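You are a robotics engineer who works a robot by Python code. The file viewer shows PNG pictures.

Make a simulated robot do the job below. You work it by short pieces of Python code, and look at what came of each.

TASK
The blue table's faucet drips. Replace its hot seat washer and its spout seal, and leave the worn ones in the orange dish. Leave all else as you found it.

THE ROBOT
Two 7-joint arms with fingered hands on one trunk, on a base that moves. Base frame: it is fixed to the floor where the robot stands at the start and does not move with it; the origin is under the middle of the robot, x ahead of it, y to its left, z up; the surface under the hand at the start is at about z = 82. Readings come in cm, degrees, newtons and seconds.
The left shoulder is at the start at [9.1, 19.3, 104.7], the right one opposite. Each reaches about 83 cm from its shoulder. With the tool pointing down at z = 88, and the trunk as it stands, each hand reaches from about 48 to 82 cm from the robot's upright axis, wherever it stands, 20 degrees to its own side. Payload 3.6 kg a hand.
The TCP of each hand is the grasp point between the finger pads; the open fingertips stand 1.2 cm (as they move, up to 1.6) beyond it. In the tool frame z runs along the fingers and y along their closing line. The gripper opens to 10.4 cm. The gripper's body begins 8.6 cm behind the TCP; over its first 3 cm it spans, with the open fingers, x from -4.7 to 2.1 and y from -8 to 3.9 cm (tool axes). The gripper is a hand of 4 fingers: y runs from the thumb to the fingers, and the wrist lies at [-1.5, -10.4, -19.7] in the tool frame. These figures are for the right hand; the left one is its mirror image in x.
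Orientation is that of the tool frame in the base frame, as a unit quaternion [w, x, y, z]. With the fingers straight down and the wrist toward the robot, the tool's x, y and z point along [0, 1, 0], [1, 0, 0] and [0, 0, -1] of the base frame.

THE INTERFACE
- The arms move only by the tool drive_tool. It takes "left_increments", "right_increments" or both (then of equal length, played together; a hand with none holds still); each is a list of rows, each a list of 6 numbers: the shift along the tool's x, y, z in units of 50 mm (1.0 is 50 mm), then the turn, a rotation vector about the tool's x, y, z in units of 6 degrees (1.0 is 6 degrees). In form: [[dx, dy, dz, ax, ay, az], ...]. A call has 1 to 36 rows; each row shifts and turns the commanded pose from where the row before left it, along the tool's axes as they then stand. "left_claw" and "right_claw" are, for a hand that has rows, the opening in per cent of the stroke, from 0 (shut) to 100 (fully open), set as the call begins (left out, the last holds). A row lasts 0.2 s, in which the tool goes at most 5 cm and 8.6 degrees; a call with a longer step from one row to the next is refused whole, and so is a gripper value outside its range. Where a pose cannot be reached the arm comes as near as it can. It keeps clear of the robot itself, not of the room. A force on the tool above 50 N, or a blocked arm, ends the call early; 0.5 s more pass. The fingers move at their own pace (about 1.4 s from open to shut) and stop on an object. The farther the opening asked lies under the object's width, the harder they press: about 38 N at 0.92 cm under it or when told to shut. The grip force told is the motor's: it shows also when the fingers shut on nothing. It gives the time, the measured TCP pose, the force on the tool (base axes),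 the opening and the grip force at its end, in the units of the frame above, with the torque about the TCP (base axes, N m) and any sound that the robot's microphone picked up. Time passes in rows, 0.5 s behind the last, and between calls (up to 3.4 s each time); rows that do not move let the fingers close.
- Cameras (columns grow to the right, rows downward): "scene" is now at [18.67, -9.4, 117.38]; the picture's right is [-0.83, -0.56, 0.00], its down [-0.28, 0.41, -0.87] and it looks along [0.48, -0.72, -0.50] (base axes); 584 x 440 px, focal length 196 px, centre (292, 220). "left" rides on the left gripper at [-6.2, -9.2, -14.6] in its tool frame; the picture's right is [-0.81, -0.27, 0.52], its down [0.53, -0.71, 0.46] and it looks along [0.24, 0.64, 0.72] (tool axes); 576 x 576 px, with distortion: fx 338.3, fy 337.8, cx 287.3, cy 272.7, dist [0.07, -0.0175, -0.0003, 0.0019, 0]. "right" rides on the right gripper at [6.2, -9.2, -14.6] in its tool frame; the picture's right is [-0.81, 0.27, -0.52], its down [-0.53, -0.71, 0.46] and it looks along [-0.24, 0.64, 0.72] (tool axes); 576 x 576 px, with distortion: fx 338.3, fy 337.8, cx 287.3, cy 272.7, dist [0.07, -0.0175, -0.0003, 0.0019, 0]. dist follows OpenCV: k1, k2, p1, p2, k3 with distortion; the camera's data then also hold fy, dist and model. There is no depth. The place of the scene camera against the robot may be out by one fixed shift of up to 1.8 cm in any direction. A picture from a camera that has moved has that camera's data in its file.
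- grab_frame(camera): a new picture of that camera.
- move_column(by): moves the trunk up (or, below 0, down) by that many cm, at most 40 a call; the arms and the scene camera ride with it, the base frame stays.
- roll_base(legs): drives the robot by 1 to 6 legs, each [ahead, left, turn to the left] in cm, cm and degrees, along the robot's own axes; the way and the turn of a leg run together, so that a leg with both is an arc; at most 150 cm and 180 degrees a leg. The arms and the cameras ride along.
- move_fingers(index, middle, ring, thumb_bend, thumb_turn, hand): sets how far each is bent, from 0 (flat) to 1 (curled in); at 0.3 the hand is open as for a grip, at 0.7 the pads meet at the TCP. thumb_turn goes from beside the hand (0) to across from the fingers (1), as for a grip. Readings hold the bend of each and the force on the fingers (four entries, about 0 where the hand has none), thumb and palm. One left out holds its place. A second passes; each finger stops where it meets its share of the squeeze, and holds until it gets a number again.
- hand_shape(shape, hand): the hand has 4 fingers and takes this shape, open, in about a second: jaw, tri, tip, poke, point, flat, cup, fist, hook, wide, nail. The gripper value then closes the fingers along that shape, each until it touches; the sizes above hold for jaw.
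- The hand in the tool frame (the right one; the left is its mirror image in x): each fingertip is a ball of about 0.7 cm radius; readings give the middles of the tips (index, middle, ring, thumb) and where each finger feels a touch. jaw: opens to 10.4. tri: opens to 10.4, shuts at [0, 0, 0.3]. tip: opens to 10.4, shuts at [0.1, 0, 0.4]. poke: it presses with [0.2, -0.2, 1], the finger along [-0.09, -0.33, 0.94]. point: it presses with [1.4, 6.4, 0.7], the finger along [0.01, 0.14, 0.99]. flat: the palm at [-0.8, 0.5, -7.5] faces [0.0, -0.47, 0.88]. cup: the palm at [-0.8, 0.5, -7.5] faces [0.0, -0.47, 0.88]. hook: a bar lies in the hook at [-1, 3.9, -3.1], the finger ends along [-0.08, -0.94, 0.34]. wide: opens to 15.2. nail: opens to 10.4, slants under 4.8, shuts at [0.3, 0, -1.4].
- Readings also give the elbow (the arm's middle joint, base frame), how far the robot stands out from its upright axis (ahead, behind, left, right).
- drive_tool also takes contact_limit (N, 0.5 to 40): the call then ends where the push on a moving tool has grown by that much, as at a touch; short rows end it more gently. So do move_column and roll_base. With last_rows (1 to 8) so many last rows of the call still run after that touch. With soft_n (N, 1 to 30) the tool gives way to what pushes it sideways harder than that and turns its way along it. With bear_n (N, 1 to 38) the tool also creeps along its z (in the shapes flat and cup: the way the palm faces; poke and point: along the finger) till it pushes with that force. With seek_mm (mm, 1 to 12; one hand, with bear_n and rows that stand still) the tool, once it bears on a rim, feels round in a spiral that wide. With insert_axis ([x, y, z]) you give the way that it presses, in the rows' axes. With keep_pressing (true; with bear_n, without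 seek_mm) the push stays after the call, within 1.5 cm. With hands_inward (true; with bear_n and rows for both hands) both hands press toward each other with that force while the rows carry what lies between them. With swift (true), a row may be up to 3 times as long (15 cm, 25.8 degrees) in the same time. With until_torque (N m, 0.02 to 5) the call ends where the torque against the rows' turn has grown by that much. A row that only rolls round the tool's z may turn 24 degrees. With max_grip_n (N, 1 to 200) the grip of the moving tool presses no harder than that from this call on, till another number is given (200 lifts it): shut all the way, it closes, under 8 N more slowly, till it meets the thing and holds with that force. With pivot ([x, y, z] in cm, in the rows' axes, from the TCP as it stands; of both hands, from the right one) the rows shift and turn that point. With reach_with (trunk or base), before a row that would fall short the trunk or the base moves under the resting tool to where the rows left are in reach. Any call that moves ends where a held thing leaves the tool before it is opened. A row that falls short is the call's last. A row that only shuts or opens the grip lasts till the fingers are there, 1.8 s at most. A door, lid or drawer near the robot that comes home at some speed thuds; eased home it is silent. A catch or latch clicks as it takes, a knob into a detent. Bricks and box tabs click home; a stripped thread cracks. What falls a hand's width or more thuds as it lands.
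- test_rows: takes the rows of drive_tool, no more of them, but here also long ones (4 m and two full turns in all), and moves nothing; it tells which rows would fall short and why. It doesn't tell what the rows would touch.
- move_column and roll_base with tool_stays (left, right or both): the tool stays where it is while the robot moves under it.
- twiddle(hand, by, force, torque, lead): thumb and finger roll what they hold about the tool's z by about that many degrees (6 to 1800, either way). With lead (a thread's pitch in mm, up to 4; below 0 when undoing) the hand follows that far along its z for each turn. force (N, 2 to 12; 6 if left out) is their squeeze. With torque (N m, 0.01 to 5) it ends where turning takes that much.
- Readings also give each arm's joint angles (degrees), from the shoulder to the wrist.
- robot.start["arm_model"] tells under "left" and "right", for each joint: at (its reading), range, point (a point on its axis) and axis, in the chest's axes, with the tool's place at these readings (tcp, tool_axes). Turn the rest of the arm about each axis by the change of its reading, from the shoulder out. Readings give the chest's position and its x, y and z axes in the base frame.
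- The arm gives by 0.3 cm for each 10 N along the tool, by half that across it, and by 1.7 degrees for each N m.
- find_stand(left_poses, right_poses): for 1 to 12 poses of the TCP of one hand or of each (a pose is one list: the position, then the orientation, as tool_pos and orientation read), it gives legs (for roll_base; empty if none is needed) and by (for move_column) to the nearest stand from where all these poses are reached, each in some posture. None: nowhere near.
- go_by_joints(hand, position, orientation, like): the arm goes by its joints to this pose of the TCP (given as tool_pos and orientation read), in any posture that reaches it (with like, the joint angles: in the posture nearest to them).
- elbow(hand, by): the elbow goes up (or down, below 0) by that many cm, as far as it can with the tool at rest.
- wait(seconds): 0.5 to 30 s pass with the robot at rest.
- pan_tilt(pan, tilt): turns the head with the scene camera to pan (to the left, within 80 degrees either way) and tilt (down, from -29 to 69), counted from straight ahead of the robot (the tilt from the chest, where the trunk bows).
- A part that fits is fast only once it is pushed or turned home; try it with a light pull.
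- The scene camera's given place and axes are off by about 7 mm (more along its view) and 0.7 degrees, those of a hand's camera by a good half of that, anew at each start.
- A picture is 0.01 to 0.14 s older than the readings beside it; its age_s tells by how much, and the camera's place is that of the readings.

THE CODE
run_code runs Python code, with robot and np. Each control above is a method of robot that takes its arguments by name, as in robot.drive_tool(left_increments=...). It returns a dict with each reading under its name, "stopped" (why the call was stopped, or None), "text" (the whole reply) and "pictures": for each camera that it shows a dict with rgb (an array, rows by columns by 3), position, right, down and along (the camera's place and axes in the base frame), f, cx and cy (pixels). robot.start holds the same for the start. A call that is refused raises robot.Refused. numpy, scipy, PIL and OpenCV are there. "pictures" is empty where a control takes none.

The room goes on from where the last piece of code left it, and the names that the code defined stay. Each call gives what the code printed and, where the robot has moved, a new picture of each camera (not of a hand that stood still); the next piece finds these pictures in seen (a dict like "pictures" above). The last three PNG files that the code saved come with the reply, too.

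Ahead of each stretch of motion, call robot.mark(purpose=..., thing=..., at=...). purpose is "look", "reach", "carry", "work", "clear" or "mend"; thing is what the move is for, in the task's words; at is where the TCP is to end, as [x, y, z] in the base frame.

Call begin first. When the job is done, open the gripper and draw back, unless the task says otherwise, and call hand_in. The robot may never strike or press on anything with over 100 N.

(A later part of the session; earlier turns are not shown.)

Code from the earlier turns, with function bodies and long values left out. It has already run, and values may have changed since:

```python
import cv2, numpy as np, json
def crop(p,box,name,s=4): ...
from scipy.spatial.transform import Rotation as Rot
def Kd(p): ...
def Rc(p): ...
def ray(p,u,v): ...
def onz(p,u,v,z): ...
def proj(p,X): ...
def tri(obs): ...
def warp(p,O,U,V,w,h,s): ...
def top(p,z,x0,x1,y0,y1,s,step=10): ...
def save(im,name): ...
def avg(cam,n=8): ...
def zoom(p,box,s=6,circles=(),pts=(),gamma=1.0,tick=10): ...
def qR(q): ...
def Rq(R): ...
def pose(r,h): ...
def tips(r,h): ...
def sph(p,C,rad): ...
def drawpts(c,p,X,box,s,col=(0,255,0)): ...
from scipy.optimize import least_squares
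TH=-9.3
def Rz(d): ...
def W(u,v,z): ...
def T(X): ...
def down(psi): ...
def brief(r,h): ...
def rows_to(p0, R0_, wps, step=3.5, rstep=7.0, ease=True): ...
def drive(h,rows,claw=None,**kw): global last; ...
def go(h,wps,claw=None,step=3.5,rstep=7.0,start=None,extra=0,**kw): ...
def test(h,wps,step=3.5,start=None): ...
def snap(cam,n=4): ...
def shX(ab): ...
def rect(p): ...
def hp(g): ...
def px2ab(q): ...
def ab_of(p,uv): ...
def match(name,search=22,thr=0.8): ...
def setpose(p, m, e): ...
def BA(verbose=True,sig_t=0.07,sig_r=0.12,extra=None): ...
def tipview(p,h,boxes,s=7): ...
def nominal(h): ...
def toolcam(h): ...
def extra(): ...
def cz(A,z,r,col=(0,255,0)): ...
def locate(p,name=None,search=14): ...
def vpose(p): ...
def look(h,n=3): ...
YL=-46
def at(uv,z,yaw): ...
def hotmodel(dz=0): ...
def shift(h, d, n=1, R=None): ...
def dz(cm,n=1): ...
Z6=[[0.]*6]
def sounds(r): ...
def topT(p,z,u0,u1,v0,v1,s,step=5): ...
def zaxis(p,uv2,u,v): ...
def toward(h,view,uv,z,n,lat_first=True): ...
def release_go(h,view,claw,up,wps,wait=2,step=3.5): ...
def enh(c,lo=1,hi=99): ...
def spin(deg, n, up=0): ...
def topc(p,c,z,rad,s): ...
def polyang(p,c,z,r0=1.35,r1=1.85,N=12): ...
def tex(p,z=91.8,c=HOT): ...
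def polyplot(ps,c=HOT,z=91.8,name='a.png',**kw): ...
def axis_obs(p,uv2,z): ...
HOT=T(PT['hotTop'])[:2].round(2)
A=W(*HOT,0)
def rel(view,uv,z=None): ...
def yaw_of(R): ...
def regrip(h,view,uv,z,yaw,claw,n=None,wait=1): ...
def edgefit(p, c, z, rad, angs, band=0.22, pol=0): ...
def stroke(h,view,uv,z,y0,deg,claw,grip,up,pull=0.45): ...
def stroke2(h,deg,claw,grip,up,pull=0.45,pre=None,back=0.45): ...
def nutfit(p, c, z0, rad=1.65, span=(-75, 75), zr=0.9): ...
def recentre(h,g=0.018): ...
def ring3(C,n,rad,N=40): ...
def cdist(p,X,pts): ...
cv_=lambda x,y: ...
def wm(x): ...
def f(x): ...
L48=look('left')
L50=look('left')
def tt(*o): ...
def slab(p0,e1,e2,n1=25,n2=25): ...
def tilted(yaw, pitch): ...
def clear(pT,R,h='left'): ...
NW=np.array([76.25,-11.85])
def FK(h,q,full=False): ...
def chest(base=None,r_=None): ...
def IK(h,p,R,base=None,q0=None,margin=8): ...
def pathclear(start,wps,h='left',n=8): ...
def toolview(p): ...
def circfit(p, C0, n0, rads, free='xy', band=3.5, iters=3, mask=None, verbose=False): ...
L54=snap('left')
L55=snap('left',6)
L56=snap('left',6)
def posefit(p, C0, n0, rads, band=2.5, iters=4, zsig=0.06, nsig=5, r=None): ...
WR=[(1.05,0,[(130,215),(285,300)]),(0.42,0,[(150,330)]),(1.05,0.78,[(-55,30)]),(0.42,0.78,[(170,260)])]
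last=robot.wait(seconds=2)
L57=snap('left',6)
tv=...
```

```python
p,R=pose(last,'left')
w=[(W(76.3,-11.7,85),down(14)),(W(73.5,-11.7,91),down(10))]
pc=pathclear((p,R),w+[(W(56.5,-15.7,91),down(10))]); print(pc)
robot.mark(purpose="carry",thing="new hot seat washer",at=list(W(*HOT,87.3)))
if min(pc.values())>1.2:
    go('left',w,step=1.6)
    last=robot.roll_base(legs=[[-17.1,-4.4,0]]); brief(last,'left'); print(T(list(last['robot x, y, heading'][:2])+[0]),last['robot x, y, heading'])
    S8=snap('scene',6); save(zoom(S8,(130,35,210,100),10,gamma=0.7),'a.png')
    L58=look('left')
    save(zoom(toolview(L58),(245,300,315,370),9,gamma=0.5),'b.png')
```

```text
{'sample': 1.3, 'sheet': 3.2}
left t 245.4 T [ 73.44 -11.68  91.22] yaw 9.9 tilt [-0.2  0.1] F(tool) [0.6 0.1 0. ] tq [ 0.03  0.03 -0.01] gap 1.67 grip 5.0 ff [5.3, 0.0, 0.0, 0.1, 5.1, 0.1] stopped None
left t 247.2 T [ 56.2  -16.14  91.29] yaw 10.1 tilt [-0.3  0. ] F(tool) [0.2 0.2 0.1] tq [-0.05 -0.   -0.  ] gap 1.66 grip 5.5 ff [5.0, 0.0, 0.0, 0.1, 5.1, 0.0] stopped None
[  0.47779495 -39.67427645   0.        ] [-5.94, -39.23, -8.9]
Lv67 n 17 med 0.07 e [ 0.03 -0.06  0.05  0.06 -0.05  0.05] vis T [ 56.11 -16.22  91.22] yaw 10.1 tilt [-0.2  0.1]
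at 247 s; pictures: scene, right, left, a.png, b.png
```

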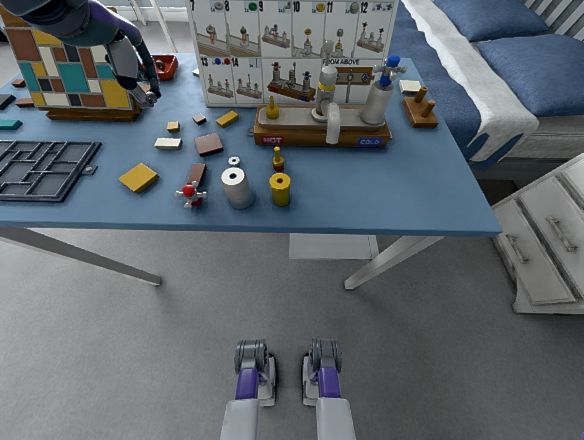

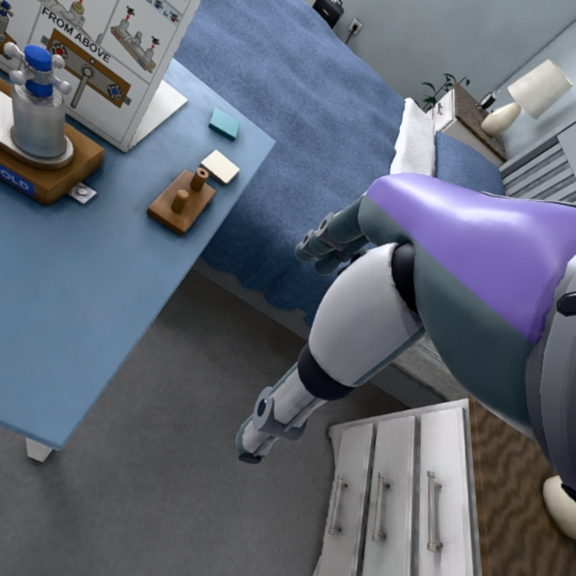

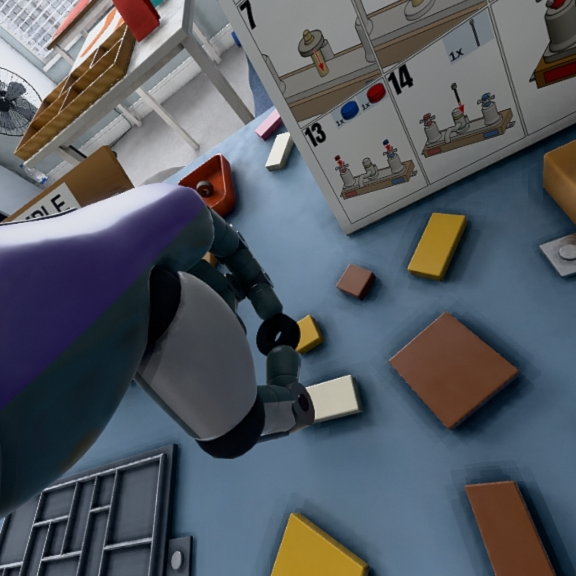

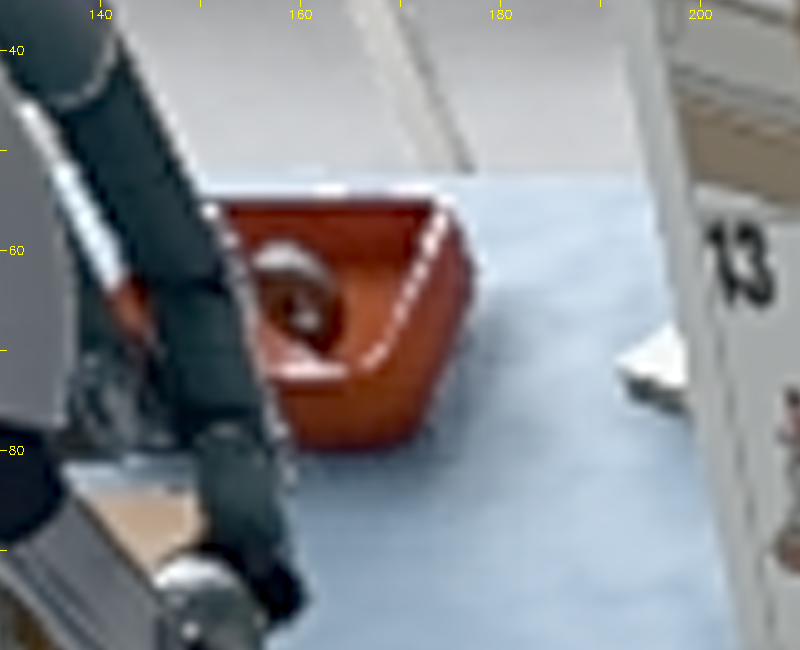

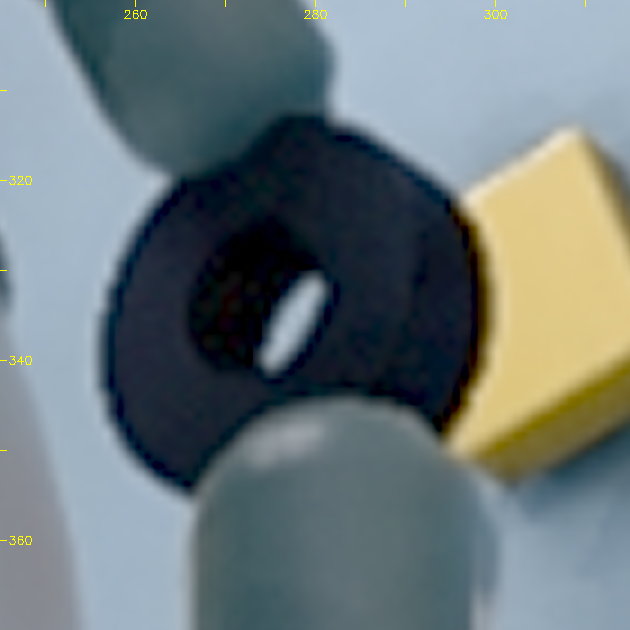

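```python
def tcp_for(uv,off,yaw): return np.array(uv)-(Rz(-TH)@down(yaw)@np.array([off[0],off[1],0]))[:2]
offW=np.array([-0.14,0.04]); tw=tcp_for(HOT,offW,YL)
go('left',[at((58,-30),93,-30),at(tw,92.8,YL),at(tw,91.6,YL)],start=vpose(L58),step=2.2,rstep=6)
drive('left',dz(-0.6,2))
L59=look('left',6); print(rel(L59,HOT,90.25))
tv=toolview(L59); print(posefit(tv,onz(tv,273,332.5,-1.47),[0,0,1],WR))
save(zoom(L59,(245,300,355,400),10,circles=[cz(A,90.25,0.3),cz(A,88.0,1.25),cz(A,88,0.38)],gamma=0.6),'a.png')
```

```text
left t 250.1 T [ 59.37 -36.03  91.67] yaw -46.0 tilt [0.1 0.1] F(tool) [-0.9 -0.3  0.3] tq [ 0.01 -0.01  0.  ] gap 1.66 grip 4.6 ff [5.0, 0.1, 0.0, 0.0, 5.0, 0.0] stopped None
left t 250.7 T [ 59.38 -35.84  90.91] yaw -46.0 tilt [0.1 0.1] F(tool) [-0.2 -0.  -0.1] tq [-0.02 -0.03 -0.  ] gap 1.66 grip 5.7 ff [5.0, 0.1, 0.0, 0.0, 5.0, 0.1] stopped None
Lv68 n 51 med 0.06 e [ 0.07 -0.   -0.08  0.06 -0.03  0.07] vis T [ 59.44 -35.76  90.99] yaw -46.0 tilt [0.  0.1]
[-0.17  0.27  0.74]
(array([-0.103,  0.044, -1.453]), array([-0.065,  0.003,  0.998]), 0.3)
at 251 s; pictures: scene, left, a.png
```

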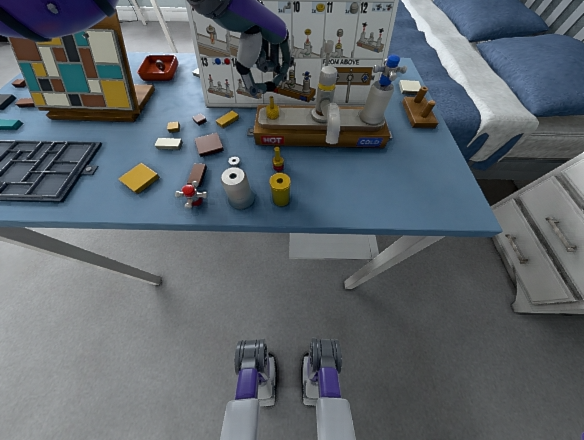

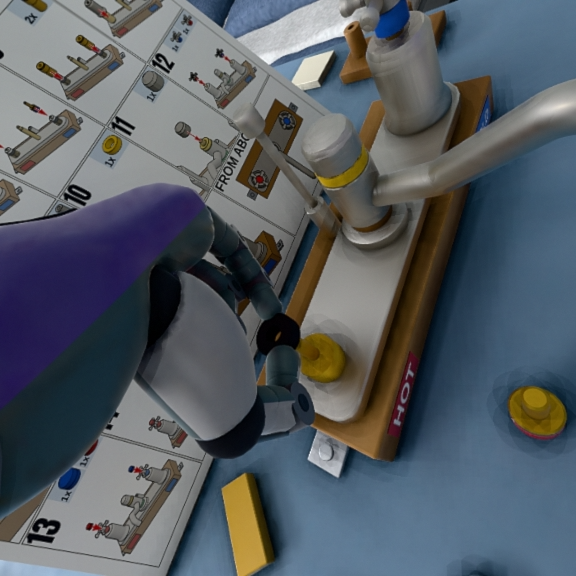

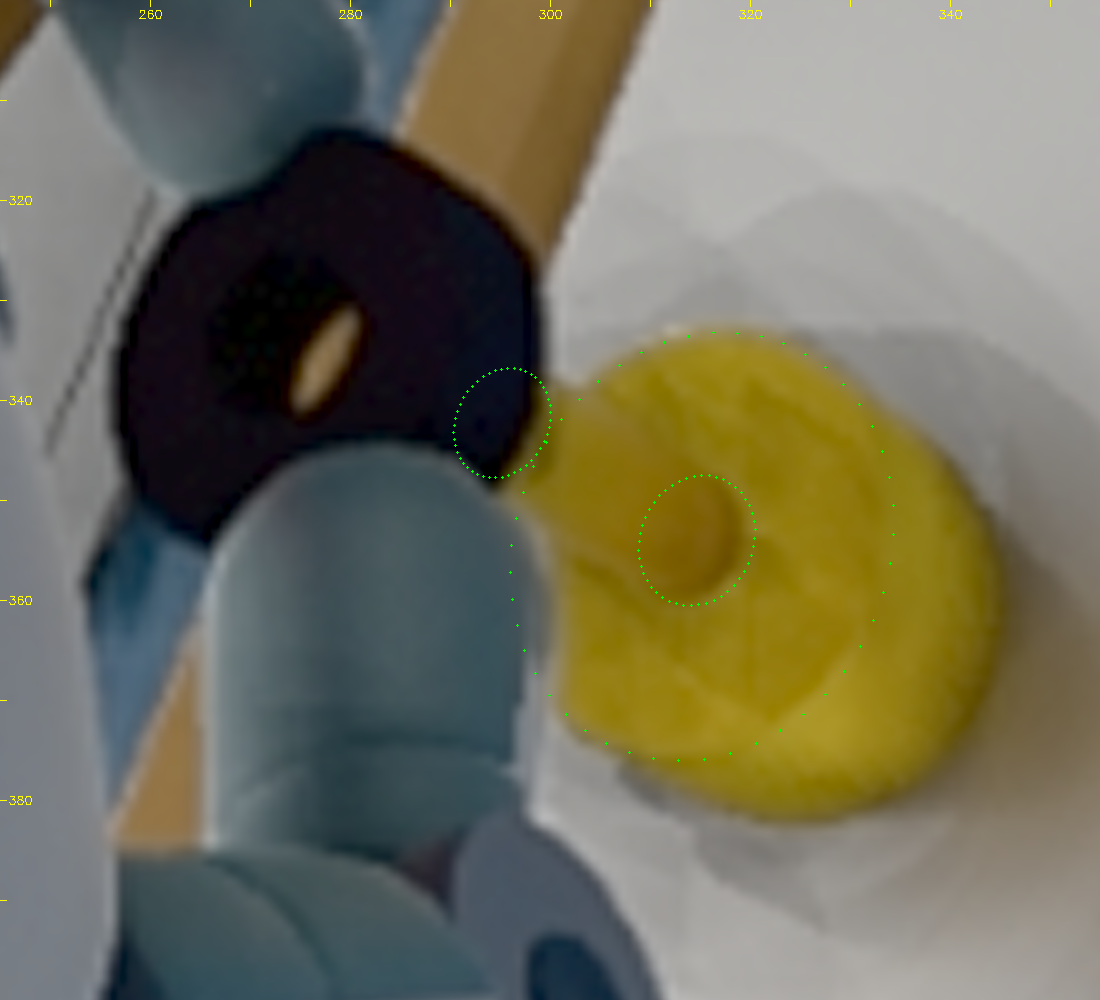

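```python
def trow(x,y,z,n=1): return [[x/5/n,y/5/n,z/5/n,0,0,0]]*n
drive('left',trow(-0.03,0.22,0.4)+trow(0,0,0.7,2))
L60=look('left',6); print(rel(L60,HOT,90.25))
tv=toolview(L60); print(posefit(tv,onz(tv,273,332.5,-1.47),[0,0,1],WR))
save(zoom(L60,(245,300,355,400),10,circles=[cz(A,90.25,0.3),cz(A,88.0,1.25),cz(A,88,0.38)],gamma=0.6),'a.png')
```

```text
left t 251.8 T [ 59.62 -36.14  89.83] yaw -46.0 tilt [0.1 0.1] F(tool) [-0.3 -0.7 -0. ] tq [-0.04  0.01 -0.  ] gap 1.66 grip 4.9 ff [5.0, 0.0, 0.0, 0.0, 5.0, 0.1] stopped None
Lv69 n 46 med 0.06 e [-0.03  0.02 -0.1   0.05 -0.02  0.03] vis T [ 59.59 -36.04  89.92] yaw -46.1 tilt [0.1 0.1]
[-0.09 -0.04 -0.33]
(array([-0.1  ,  0.048, -1.452]), array([-0.043, -0.008,  0.999]), 0.24)
at 252 s; pictures: scene, left, a.png
```

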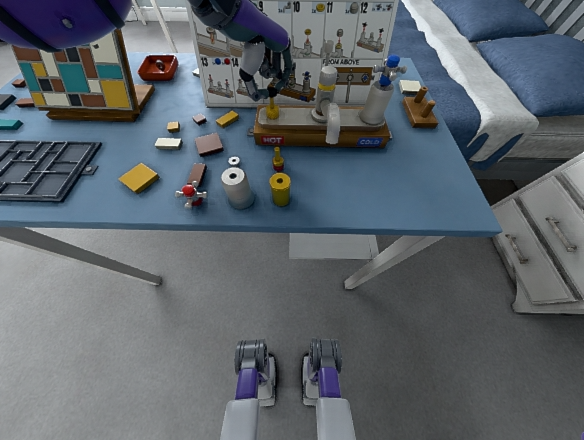

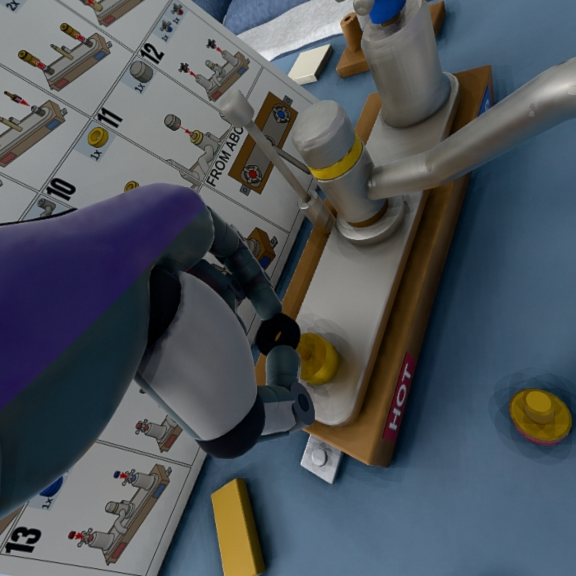

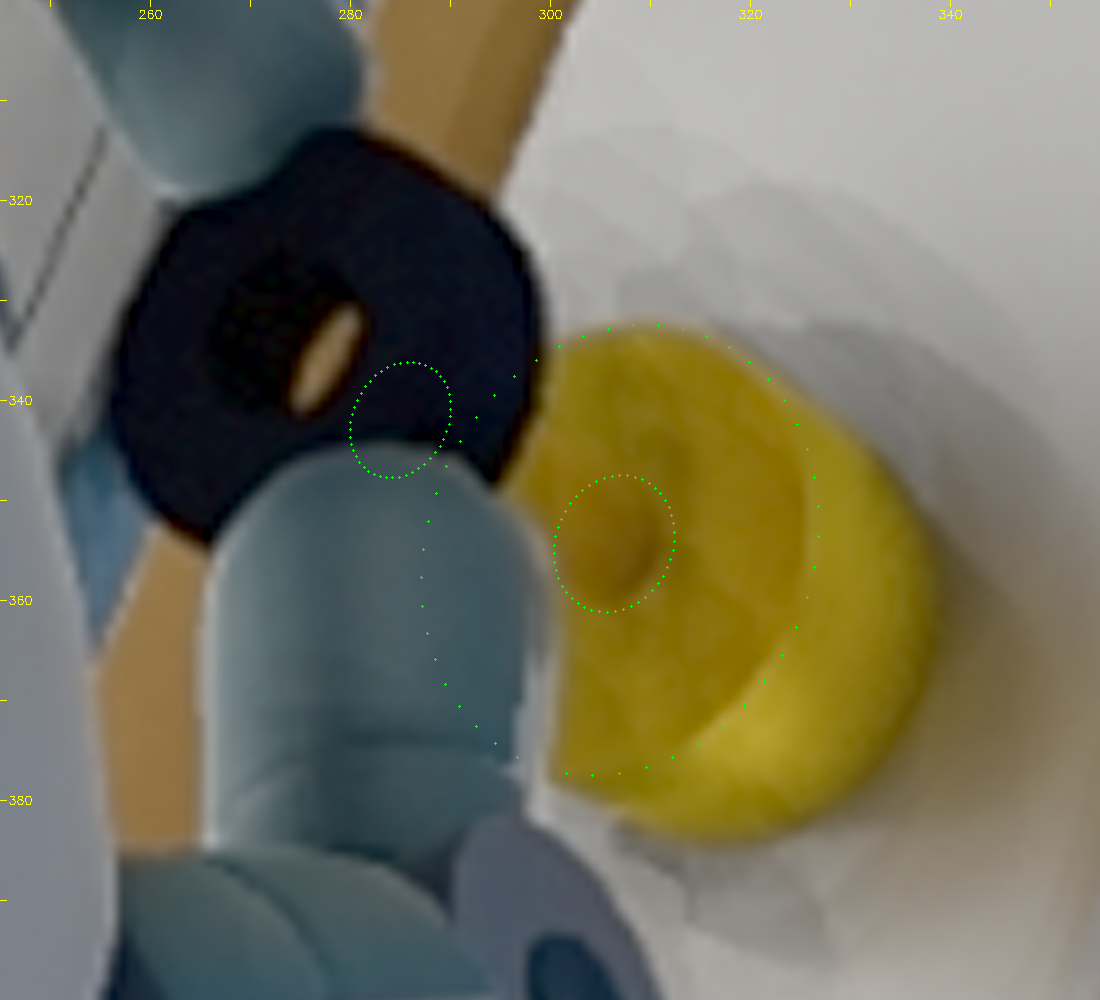

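```python
drive('left',trow(0.03,-0.06,0.1)+trow(0,0,1.1,6),contact_limit=1.8); sounds(last); print(last['left_fingertips'],last.get('left_touch'))
L61=look('left',4); print(rel(L61,HOT,90.25))
save(zoom(L61,(245,300,355,400),10,circles=[cz(A,90.25,0.3),cz(A,88.0,1.25)],gamma=0.6),'a.png')
```

```text
left t 253.7 T [ 59.69 -36.08  88.68] yaw -46.0 tilt [0.1 0.1] F(tool) [0.9 0.5 0.4] tq [ 0.02 -0.02  0.  ] gap 1.66 grip 5.4 ff [5.1, 0.0, 0.0, 0.0, 5.1, 0.0] stopped None
[[-0.28, 1.44, -1.43], [0.9, -0.36, -5.69], [2.59, -0.46, -6.39], [-0.15, -1.67, -1.53]] [[-0.13, 0.9, -1.17], None, None, [-0.32, -1.04, -1.39]]
Lv70 n 40 med 0.05 e [ 0.01  0.03  0.04  0.03 -0.01  0.03] vis T [ 59.66 -35.94  88.73] yaw -46.0 tilt [0.  0.1]
[-0.2  -0.02 -1.52]
at 254 s; pictures: scene, left, a.png
```

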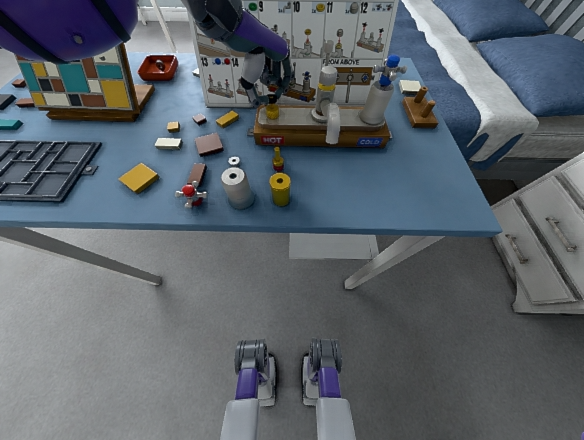

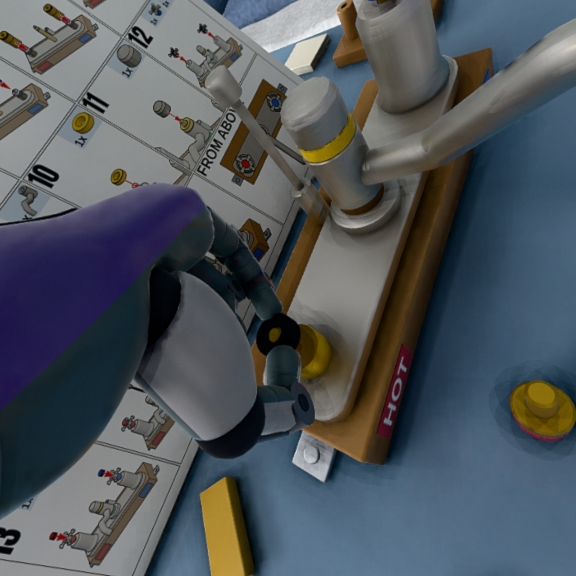

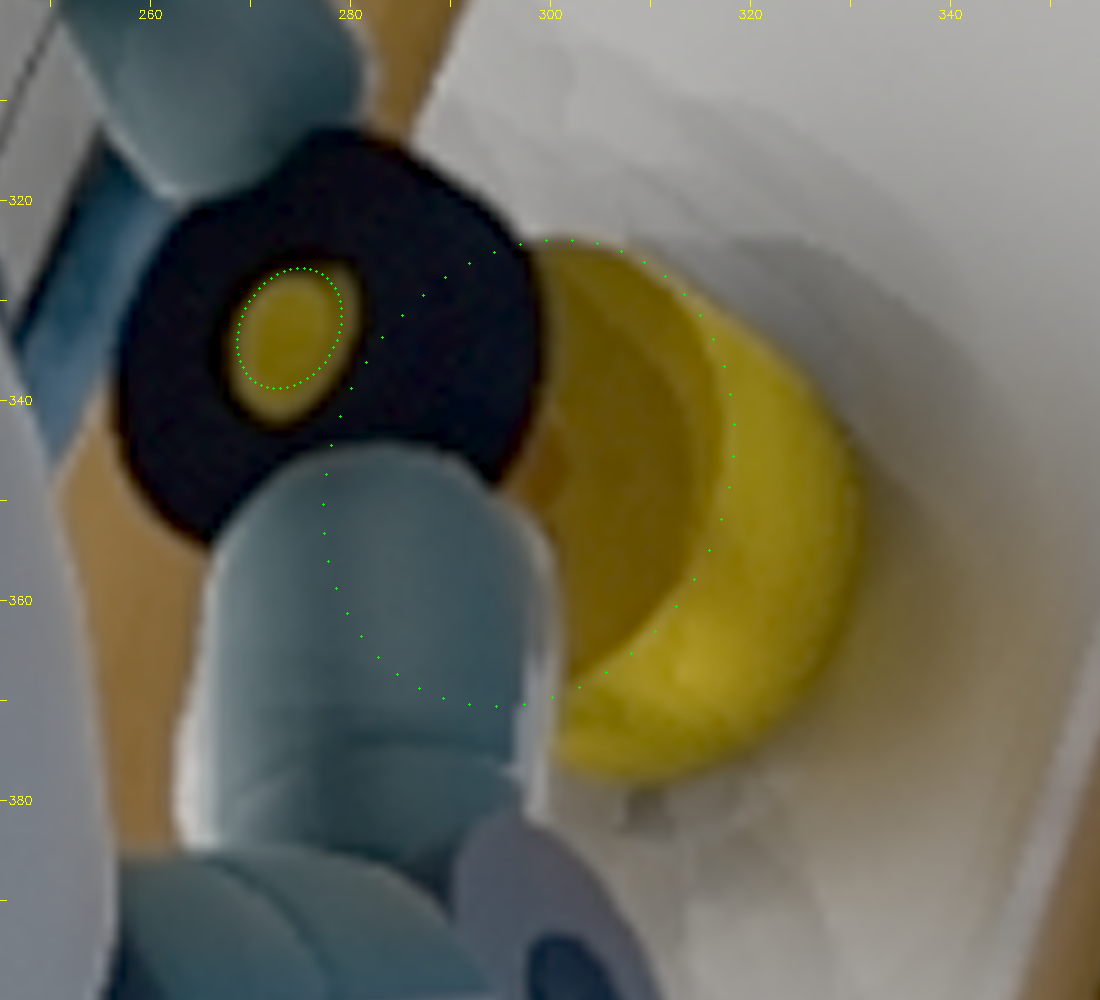

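```python
drive('left',trow(-0.04,0,0.4)+trow(0,0,1.4,5),contact_limit=2.2); sounds(last)
L62=look('left',4)
DR=[(1.08,0,None),(0.42,0,None)]
for q,uv in ((L50,(405,553)),(L48,(378,566))):
    C_=circfit(q,onz(q,*uv,82.78),[0,0,1],[(0.42,0,None),(1.08,0,[(150,330)])]); print(T(C_[0]).round(2),C_[1:])
save(zoom(L62,(245,300,355,400),8,circles=[cz(A,90.25,0.3),cz(A,88.0,1.25),cz(A,88.78,1.05)],gamma=0.6),'a.png')
save(zoom(L50,(375,520,440,576),10,circles=[(C_[0],1.08),(C_[0],0.42)]),'b.png')
```

```text
left t 255.5 T [ 59.79 -35.91  87.25] yaw -46.0 tilt [0.3 0. ] F(tool) [-1.1  0.3 -0.9] tq [-0.   -0.01  0.01] gap 1.68 grip 4.9 ff [5.6, 0.0, 0.0, 0.0, 5.4, 0.0] stopped stopped in row 6 (left hand): the force on the tool changed by as much as was asked; the commanded pose now lies on the row's line, as far along as the tool got
Lv71 n 30 med 0.08 e [-0.02  0.03  0.1  -0.01  0.03 -0.06] vis T [ 59.69 -35.96  87.3 ] yaw -46.0 tilt [0.2 0. ]
[ 50.47 -28.43  82.78] (0.43, 108)
[ 50.47 -28.44  82.78] (0.49, 101)
at 256 s; pictures: scene, left, a.png, b.png
```

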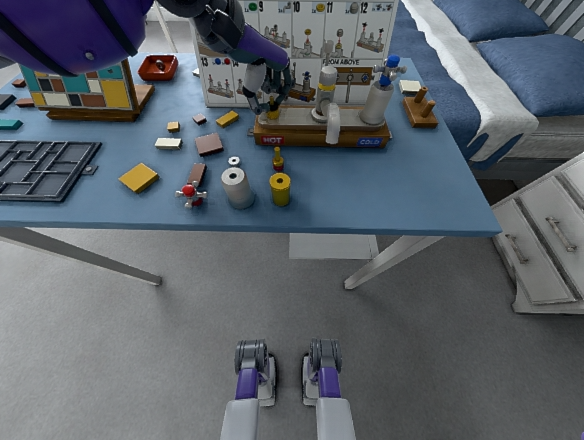

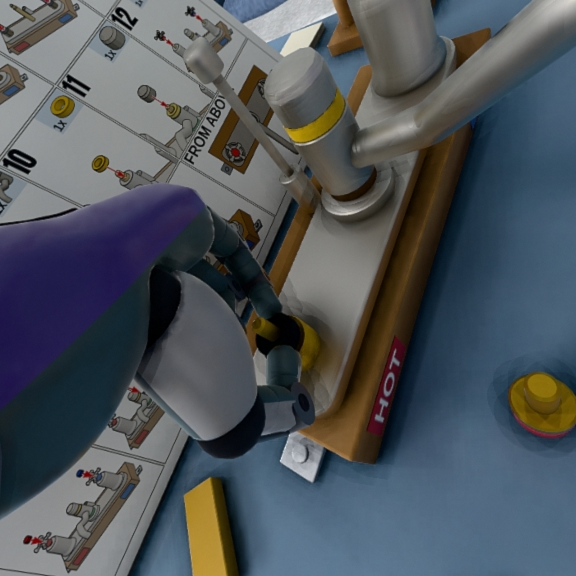

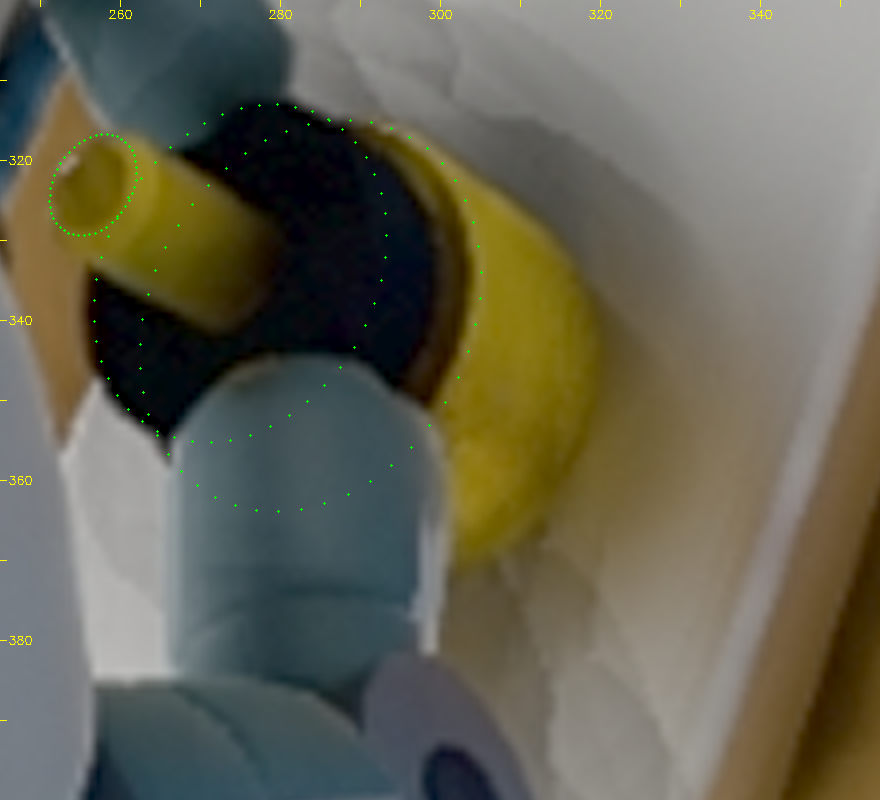

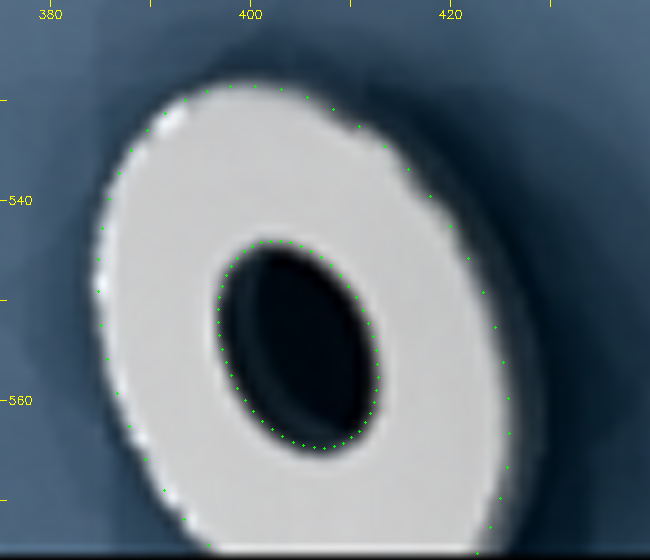

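```python
DISC=np.array([50.47,-28.44]); YD=-50; offN=np.array([-0.22,-0.05]); td=tcp_for(DISC,offN,YD)
robot.mark(purpose="reach",thing="hot side's white disc",at=list(W(*td,81.3)))
release_go('left',L62,31,3.6,[at((53,-30.5),90.5,YD),at(td,87,YD),at(td,84,YD)],step=2.2)
drive('left',dz(-1.0,2))
L63=look('left',4); print(last['left_fingertips'])
C_=circfit(L63,W(*DISC,82.78),[0,0,1],[(0.42,0,None),(1.08,0,[(170,330)])]); print(T(C_[0]).round(2),C_[1:],rel(L63,T(C_[0])[:2],82.78))
save(zoom(L63,(245,290,355,400),8,circles=[(C_[0],1.08),(C_[0],0.42)],gamma=0.7),'a.png')
```

```text
left t 259.8 T [ 50.53 -28.44  84.07] yaw -49.7 tilt [-0.1 -0. ] F(tool) [-0.2  0.8 -0.4] tq [ 0.02  0.   -0.  ] gap 3.18 grip 0.1 ff [0.0, 0.0, 0.0, 0.1, 0.0, 0.0] stopped None
left t 260.6 T [ 50.74 -28.43  83.09] yaw -49.7 tilt [-0.1 -0. ] F(tool) [ 0.5 -0.1  0.6] tq [ 0.02  0.02 -0.01] gap 3.18 grip 0.1 ff [0.1, 0.0, 0.0, 0.0, 0.0, 0.0] stopped None
Lv72 n 26 med 0.09 e [-0.   -0.08 -0.02  0.06 -0.05 -0.03] vis T [ 50.68 -28.4   83.05] yaw -49.7 tilt [-0.1  0. ]
[[-0.19, 2.25, -1.26], [0.89, -0.4, -4.74], [2.47, -0.79, -5.47], [-0.08, -2.36, -1.49]]
[ 50.47 -28.42  82.78] (0.26, 104) [-0.18 -0.11  0.27]
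at 261 s; pictures: scene, left, a.png
```

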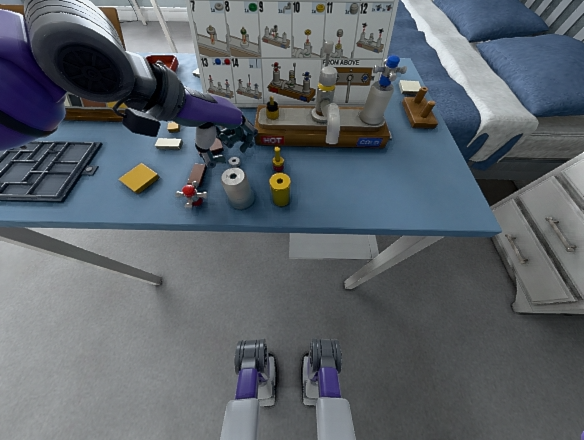

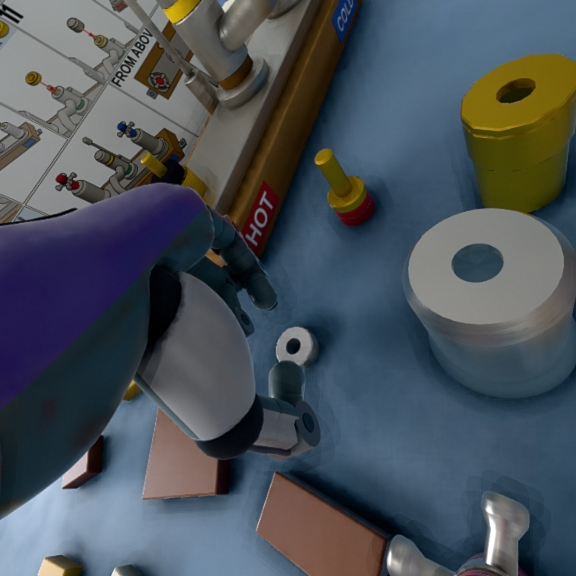

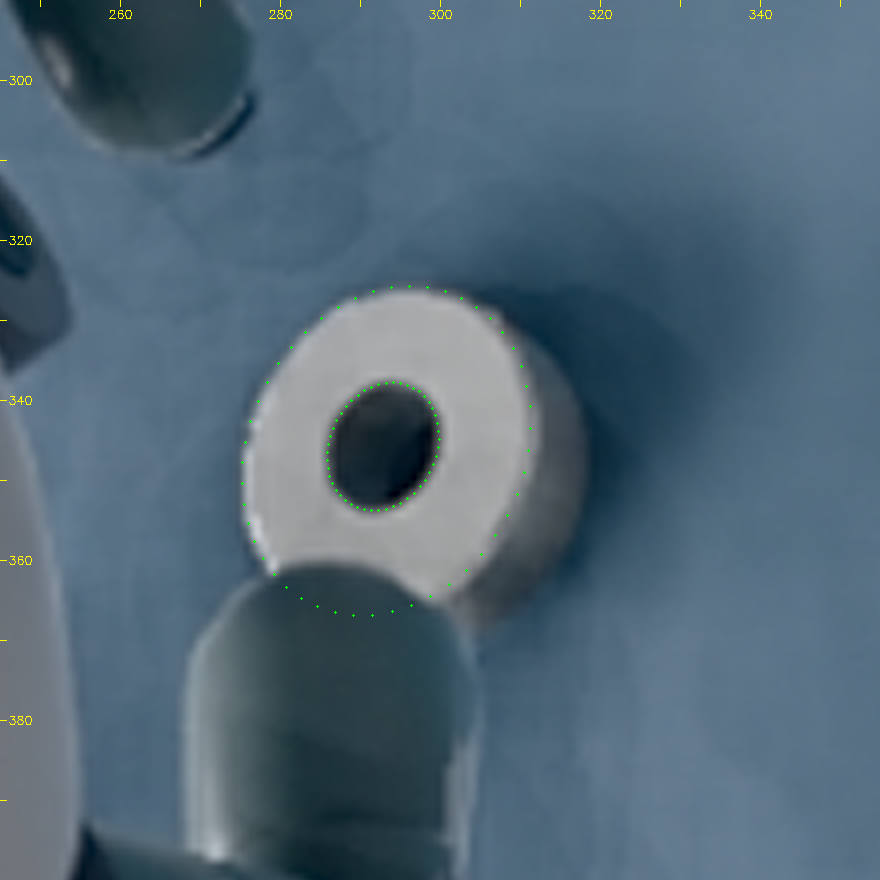

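```python
drive('left',trow(0.03,-0.04,0.7)+dz(-0.8,2),contact_limit=2)
drive('left',Z6*5,bear_n=4); print(last['left_fingertips'],last.get('left_touch'))
drive('left',Z6*3,claw=0,max_grip_n=5,bear_n=4); print(last['left_fingertips'],last.get('left_touch'))
L64=snap('left',4)
robot.mark(purpose="carry",thing="hot side's white disc",at=list(W(*HOT,88.1)))
drive('left',dz(1.0,2)+Z6*2); sounds(last); print(last['left_fingertips'],last.get('left_touch'))
L65=look('left',4)
WD=[(1.08,0,[(130,215),(285,360)]),(0.42,0,None),(1.08,0.78,[(-55,30)])]
for q in (L64,L65):
    tv=toolview(q); print(posefit(tv,onz(tv,273,332.5,-1.47),[0,0,1],WD,band=4))
save(np.hstack([zoom(toolview(q),(245,300,315,370),9,gamma=0.7) for q in (L64,L65)]),'a.png')
```

```text
left t 261.7 T [ 50.74 -28.28  81.45] yaw -49.7 tilt [-0.1 -0. ] F(tool) [-0.1  0.1  0.2] tq [-0.01 -0.03  0.02] gap 3.18 grip 0.0 ff [0.0, 0.0, 0.1, 0.0, 0.0, 0.0] stopped None
left t 262.8 T [ 50.76 -28.38  81.3 ] yaw -49.7 tilt [-0.1 -0.2] F(tool) [-0.4 -0.2 -3.8] tq [-0.02  0.01  0.02] gap 3.22 grip 0.1 ff [3.4, 0.1, 0.1, 0.1, 1.3, 0.1] stopped None
[[-0.23, 2.31, -1.42], [0.89, -0.4, -4.74], [2.47, -0.79, -5.47], [-0.08, -2.36, -1.49]] [[-0.58, 1.85, -0.71], None, None, [-0.09, -2.39, -0.74]]
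left t 263.9 T [ 50.75 -28.38  81.26] yaw -49.7 tilt [-0.1 -0. ] F(tool) [-0.3  0.9 -2.5] tq [-0.02 -0.    0.  ] gap 1.89 grip 4.8 ff [4.6, 0.0, 0.0, 0.0, 2.8, 0.1] stopped None
[[-0.26, 1.5, -1.4], [0.82, -0.35, -4.92], [2.46, -0.67, -5.76], [-0.22, -1.83, -1.51]] [[-0.38, 1.2, -1.12], None, None, [-0.27, -1.26, -1.42]]
left t 264.9 T [ 50.67 -28.25  82.09] yaw -49.6 tilt [-0.2  0.1] F(tool) [-0.3 -0.2 -0.4] tq [ 0.02  0.   -0.01] gap 1.67 grip 5.2 ff [4.8, 0.0, 0.0, 0.1, 5.0, 0.1] stopped None
[[-0.26, 1.5, -1.4], [0.79, -0.26, -5.7], [2.48, -0.59, -6.33], [-0.32, -1.7, -1.46]] [[-0.28, 0.94, -1.34], None, None, [-0.29, -1.12, -1.51]]
Lv73 n 24 med 0.09 e [ 0.04  0.07 -0.09 -0.02 -0.04 -0.02] vis T [ 50.56 -28.23  82.04] yaw -49.6 tilt [-0.1  0. ]
(array([-0.216, -0.008, -1.487]), array([-0.002, -0.03 ,  1.   ]), 0.33)
(array([-0.278,  0.039, -1.476]), array([-0.019, -0.071,  0.997]), 0.33)
at 265 s; pictures: scene, left, a.png
```

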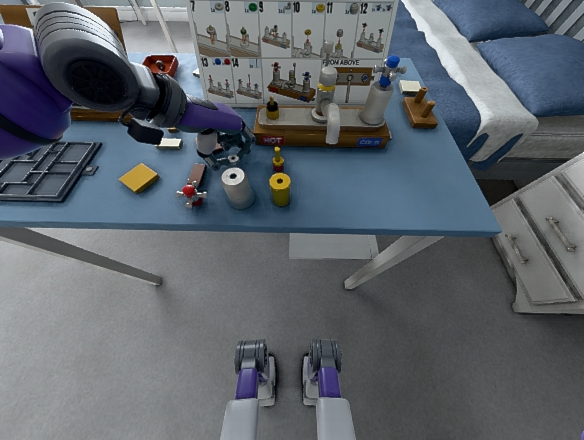

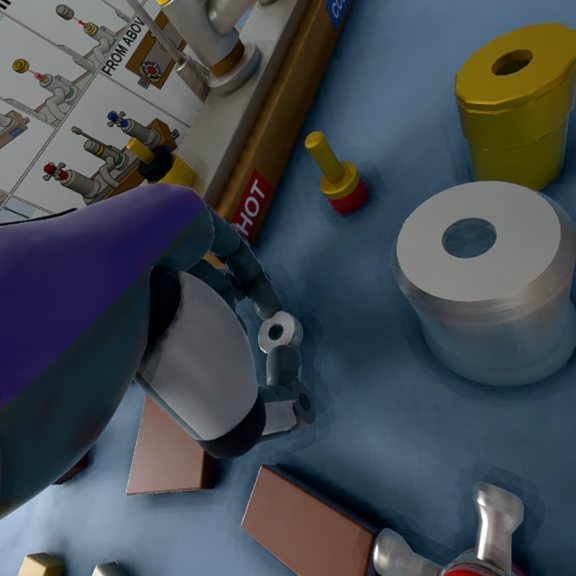

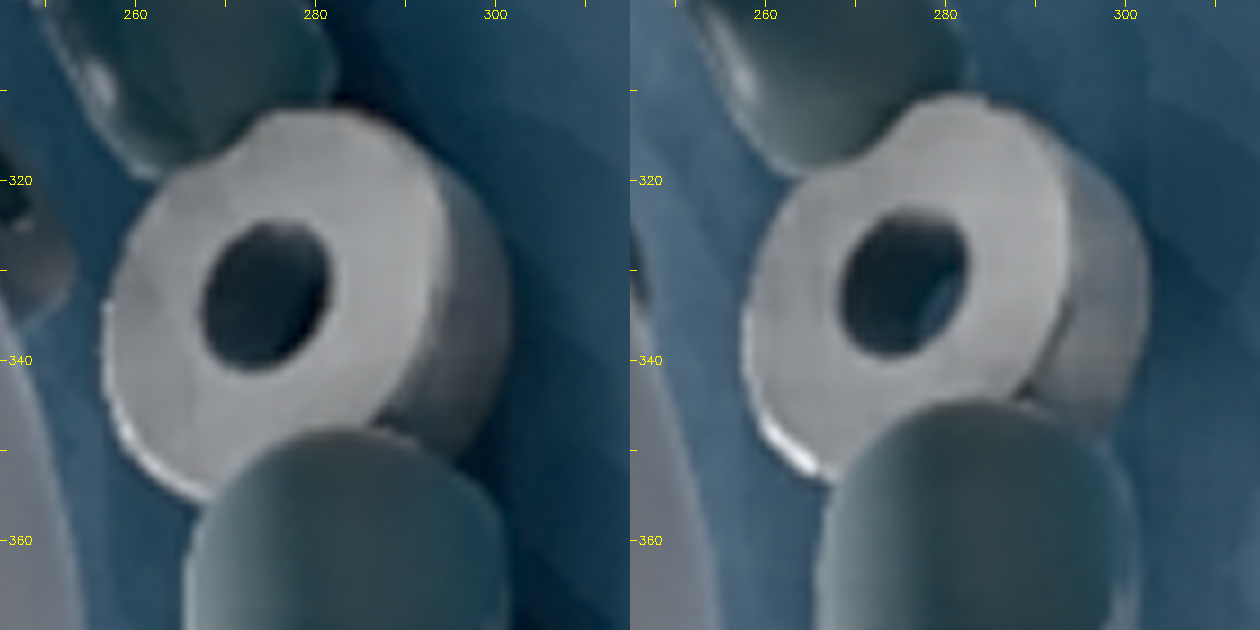

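```python
offD=np.array([-0.28,0.02]); tw=tcp_for(HOT,offD,YL)
go('left',[at(td,86.5,YD),at((54,-31.5),92,YL),at(tw,92.3,YL),at(tw,91.2,YL)],start=vpose(L65),step=2.0)
drive('left',dz(-0.6,2))
L66=look('left',6); pin=rel(L66,HOT,90.25); print(pin)
tv=toolview(L66); pf=posefit(tv,onz(tv,275.5,331.5,-1.47),[0,0,1],WD); print(pf)
save(zoom(L66,(245,300,355,400),10,circles=[cz(A,90.25,0.3),cz(A,88.78,1.05)],gamma=0.6),'a.png')
```

```text
left t 267.8 T [ 59.85 -35.87  91.2 ] yaw -46.1 tilt [-0.2 -0.1] F(tool) [-0.6  0.  -0.5] tq [-0.01  0.04 -0.01] gap 1.65 grip 4.6 ff [4.7, 0.0, 0.0, 0.0, 4.7, 0.0] stopped None
left t 268.6 T [ 59.8  -35.89  90.66] yaw -46.1 tilt [-0.2 -0.1] F(tool) [-0.5 -0.8 -0.2] tq [-0.03 -0.01  0.02] gap 1.67 grip 5.1 ff [5.5, 0.0, 0.0, 0.0, 5.4, 0.0] stopped None
Lv74 n 50 med 0.06 e [ 0.08  0.06 -0.09  0.    0.07  0.04] vis T [ 59.84 -35.81  90.61] yaw -46.2 tilt [-0.1 -0. ]
[-0.43 -0.04  0.36]
(array([-0.251,  0.021, -1.47 ]), array([-0.014, -0.075,  0.997]), 0.32)
at 269 s; pictures: scene, left, a.png
```

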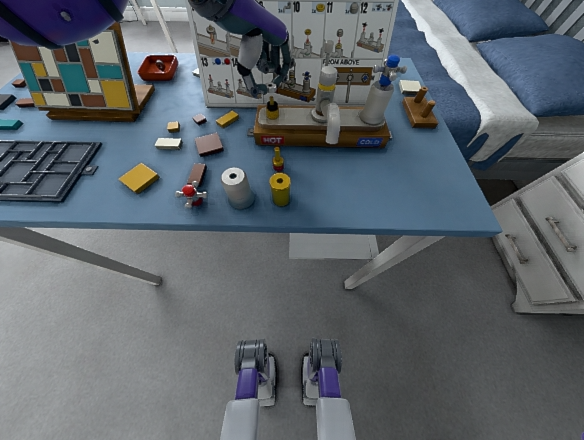

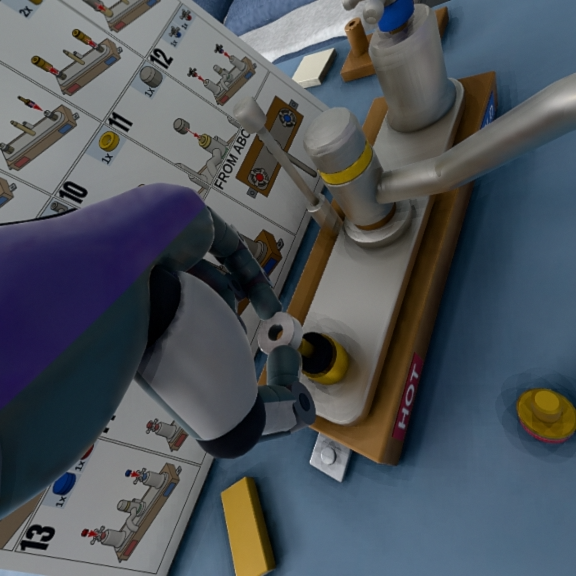

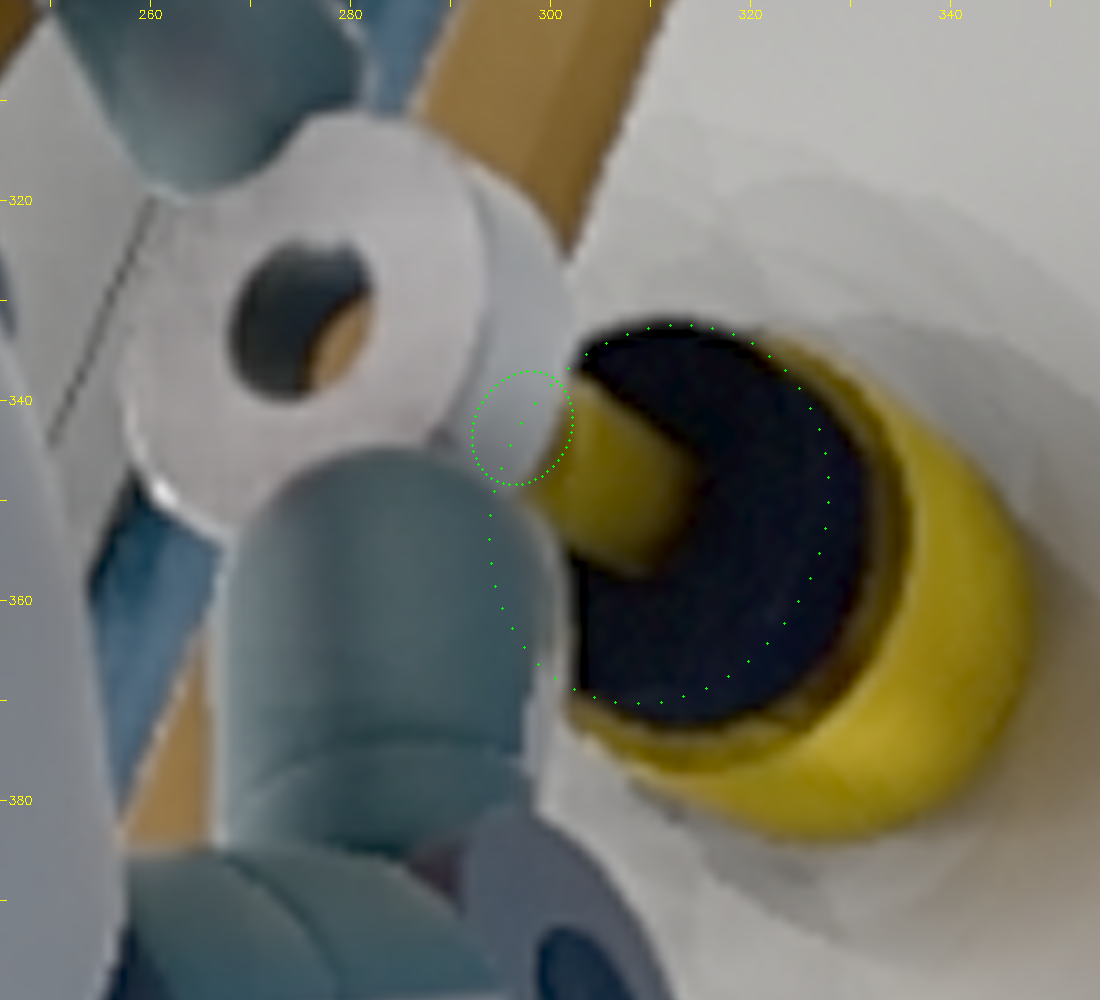

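```python
drive('left',trow(-0.16,0.02,0.3)+trow(0,0,0.5,2))
L67=look('left',4); pin=rel(L67,HOT,90.25); print(pin)
e=pin[:2]-np.array([-0.29,-0.05]); print('err',e)
if np.linalg.norm(e)<0.12:
    drive('left',trow(e[0]*0.6,e[1]*0.6,0.1)+trow(0,0,0.9,5)+trow(0,0,1.1,4),contact_limit=2); sounds(last); print(last['left_fingertips'])
    L68=look('left',4); print(rel(L68,HOT,90.25))
    save(zoom(L68,(245,300,355,400),8,circles=[cz(A,90.25,0.3),cz(A,89.55,1.08)],gamma=0.6),'a.png')
```

```text
left t 269.6 T [ 59.7  -36.16  89.91] yaw -46.1 tilt [-0.2  0.1] F(tool) [-0.4 -0.4 -0.6] tq [ 0.01 -0.02  0.02] gap 1.7 grip 4.8 ff [5.6, 0.1, 0.0, 0.0, 5.6, 0.0] stopped None
Lv75 n 46 med 0.06 e [ 0.02  0.05  0.1   0.04 -0.02 -0.07] vis T [ 59.74 -36.08  89.84] yaw -46.2 tilt [-0.1 -0. ]
[-0.17 -0.18 -0.41]
err [ 0.12 -0.13]
at 270 s; pictures: scene, left
```

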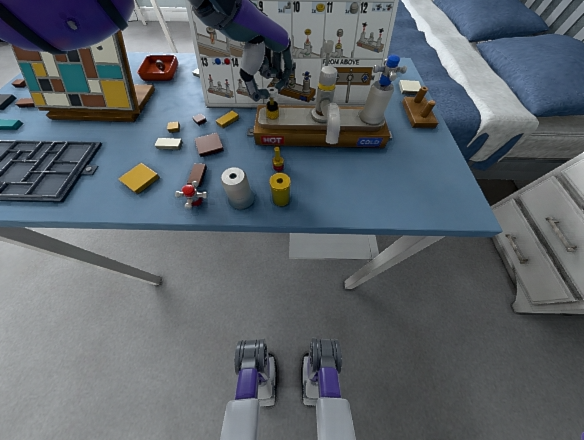

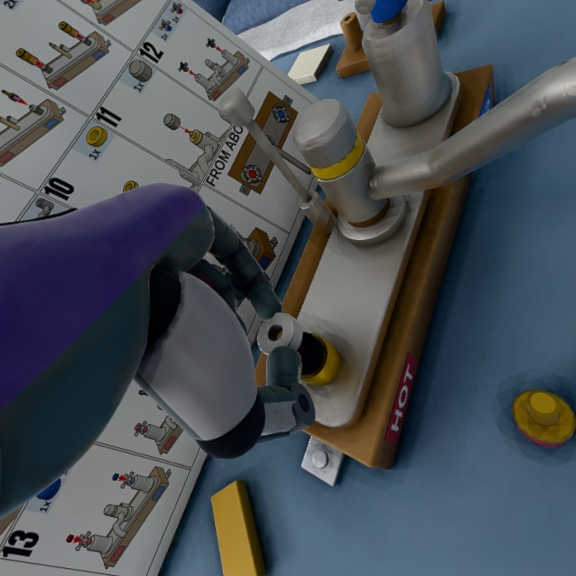

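```python
drive('left',trow(0.07,-0.09,0.08))
L67=look('left',4); pin=rel(L67,HOT,90.25); print(pin)
e=pin[:2]-np.array([-0.29,-0.05]); print('err',e)
if np.linalg.norm(e)<0.12:
    drive('left',trow(e[0]*0.3,e[1]*0.3,0.15)+trow(0,0,0.75,4)+trow(0,0,1.1,4),contact_limit=2); sounds(last); print(last['left_fingertips'])
    L68=look('left',4); print(rel(L68,HOT,90.25))
    save(zoom(L68,(245,300,355,400),8,circles=[cz(A,90.25,0.3),cz(A,89.55,1.08)],gamma=0.6),'a.png')
```

```text
left t 269.9 T [ 59.72 -35.99  89.88] yaw -46.1 tilt [-0.1 -0.1] F(tool) [ 0.2  0.2 -0. ] tq [ 0.01 -0.   -0.  ] gap 1.7 grip 5.0 ff [5.6, 0.0, 0.0, 0.0, 5.5, 0.1] stopped None
Lv76 n 45 med 0.05 e [ 0.07 -0.01  0.09 -0.03  0.04 -0.02] vis T [ 59.63 -35.97  89.84] yaw -46.2 tilt [-0.1 -0. ]
[-0.16 -0.02 -0.41]
err [0.13 0.03]
at 270 s; pictures: scene
```

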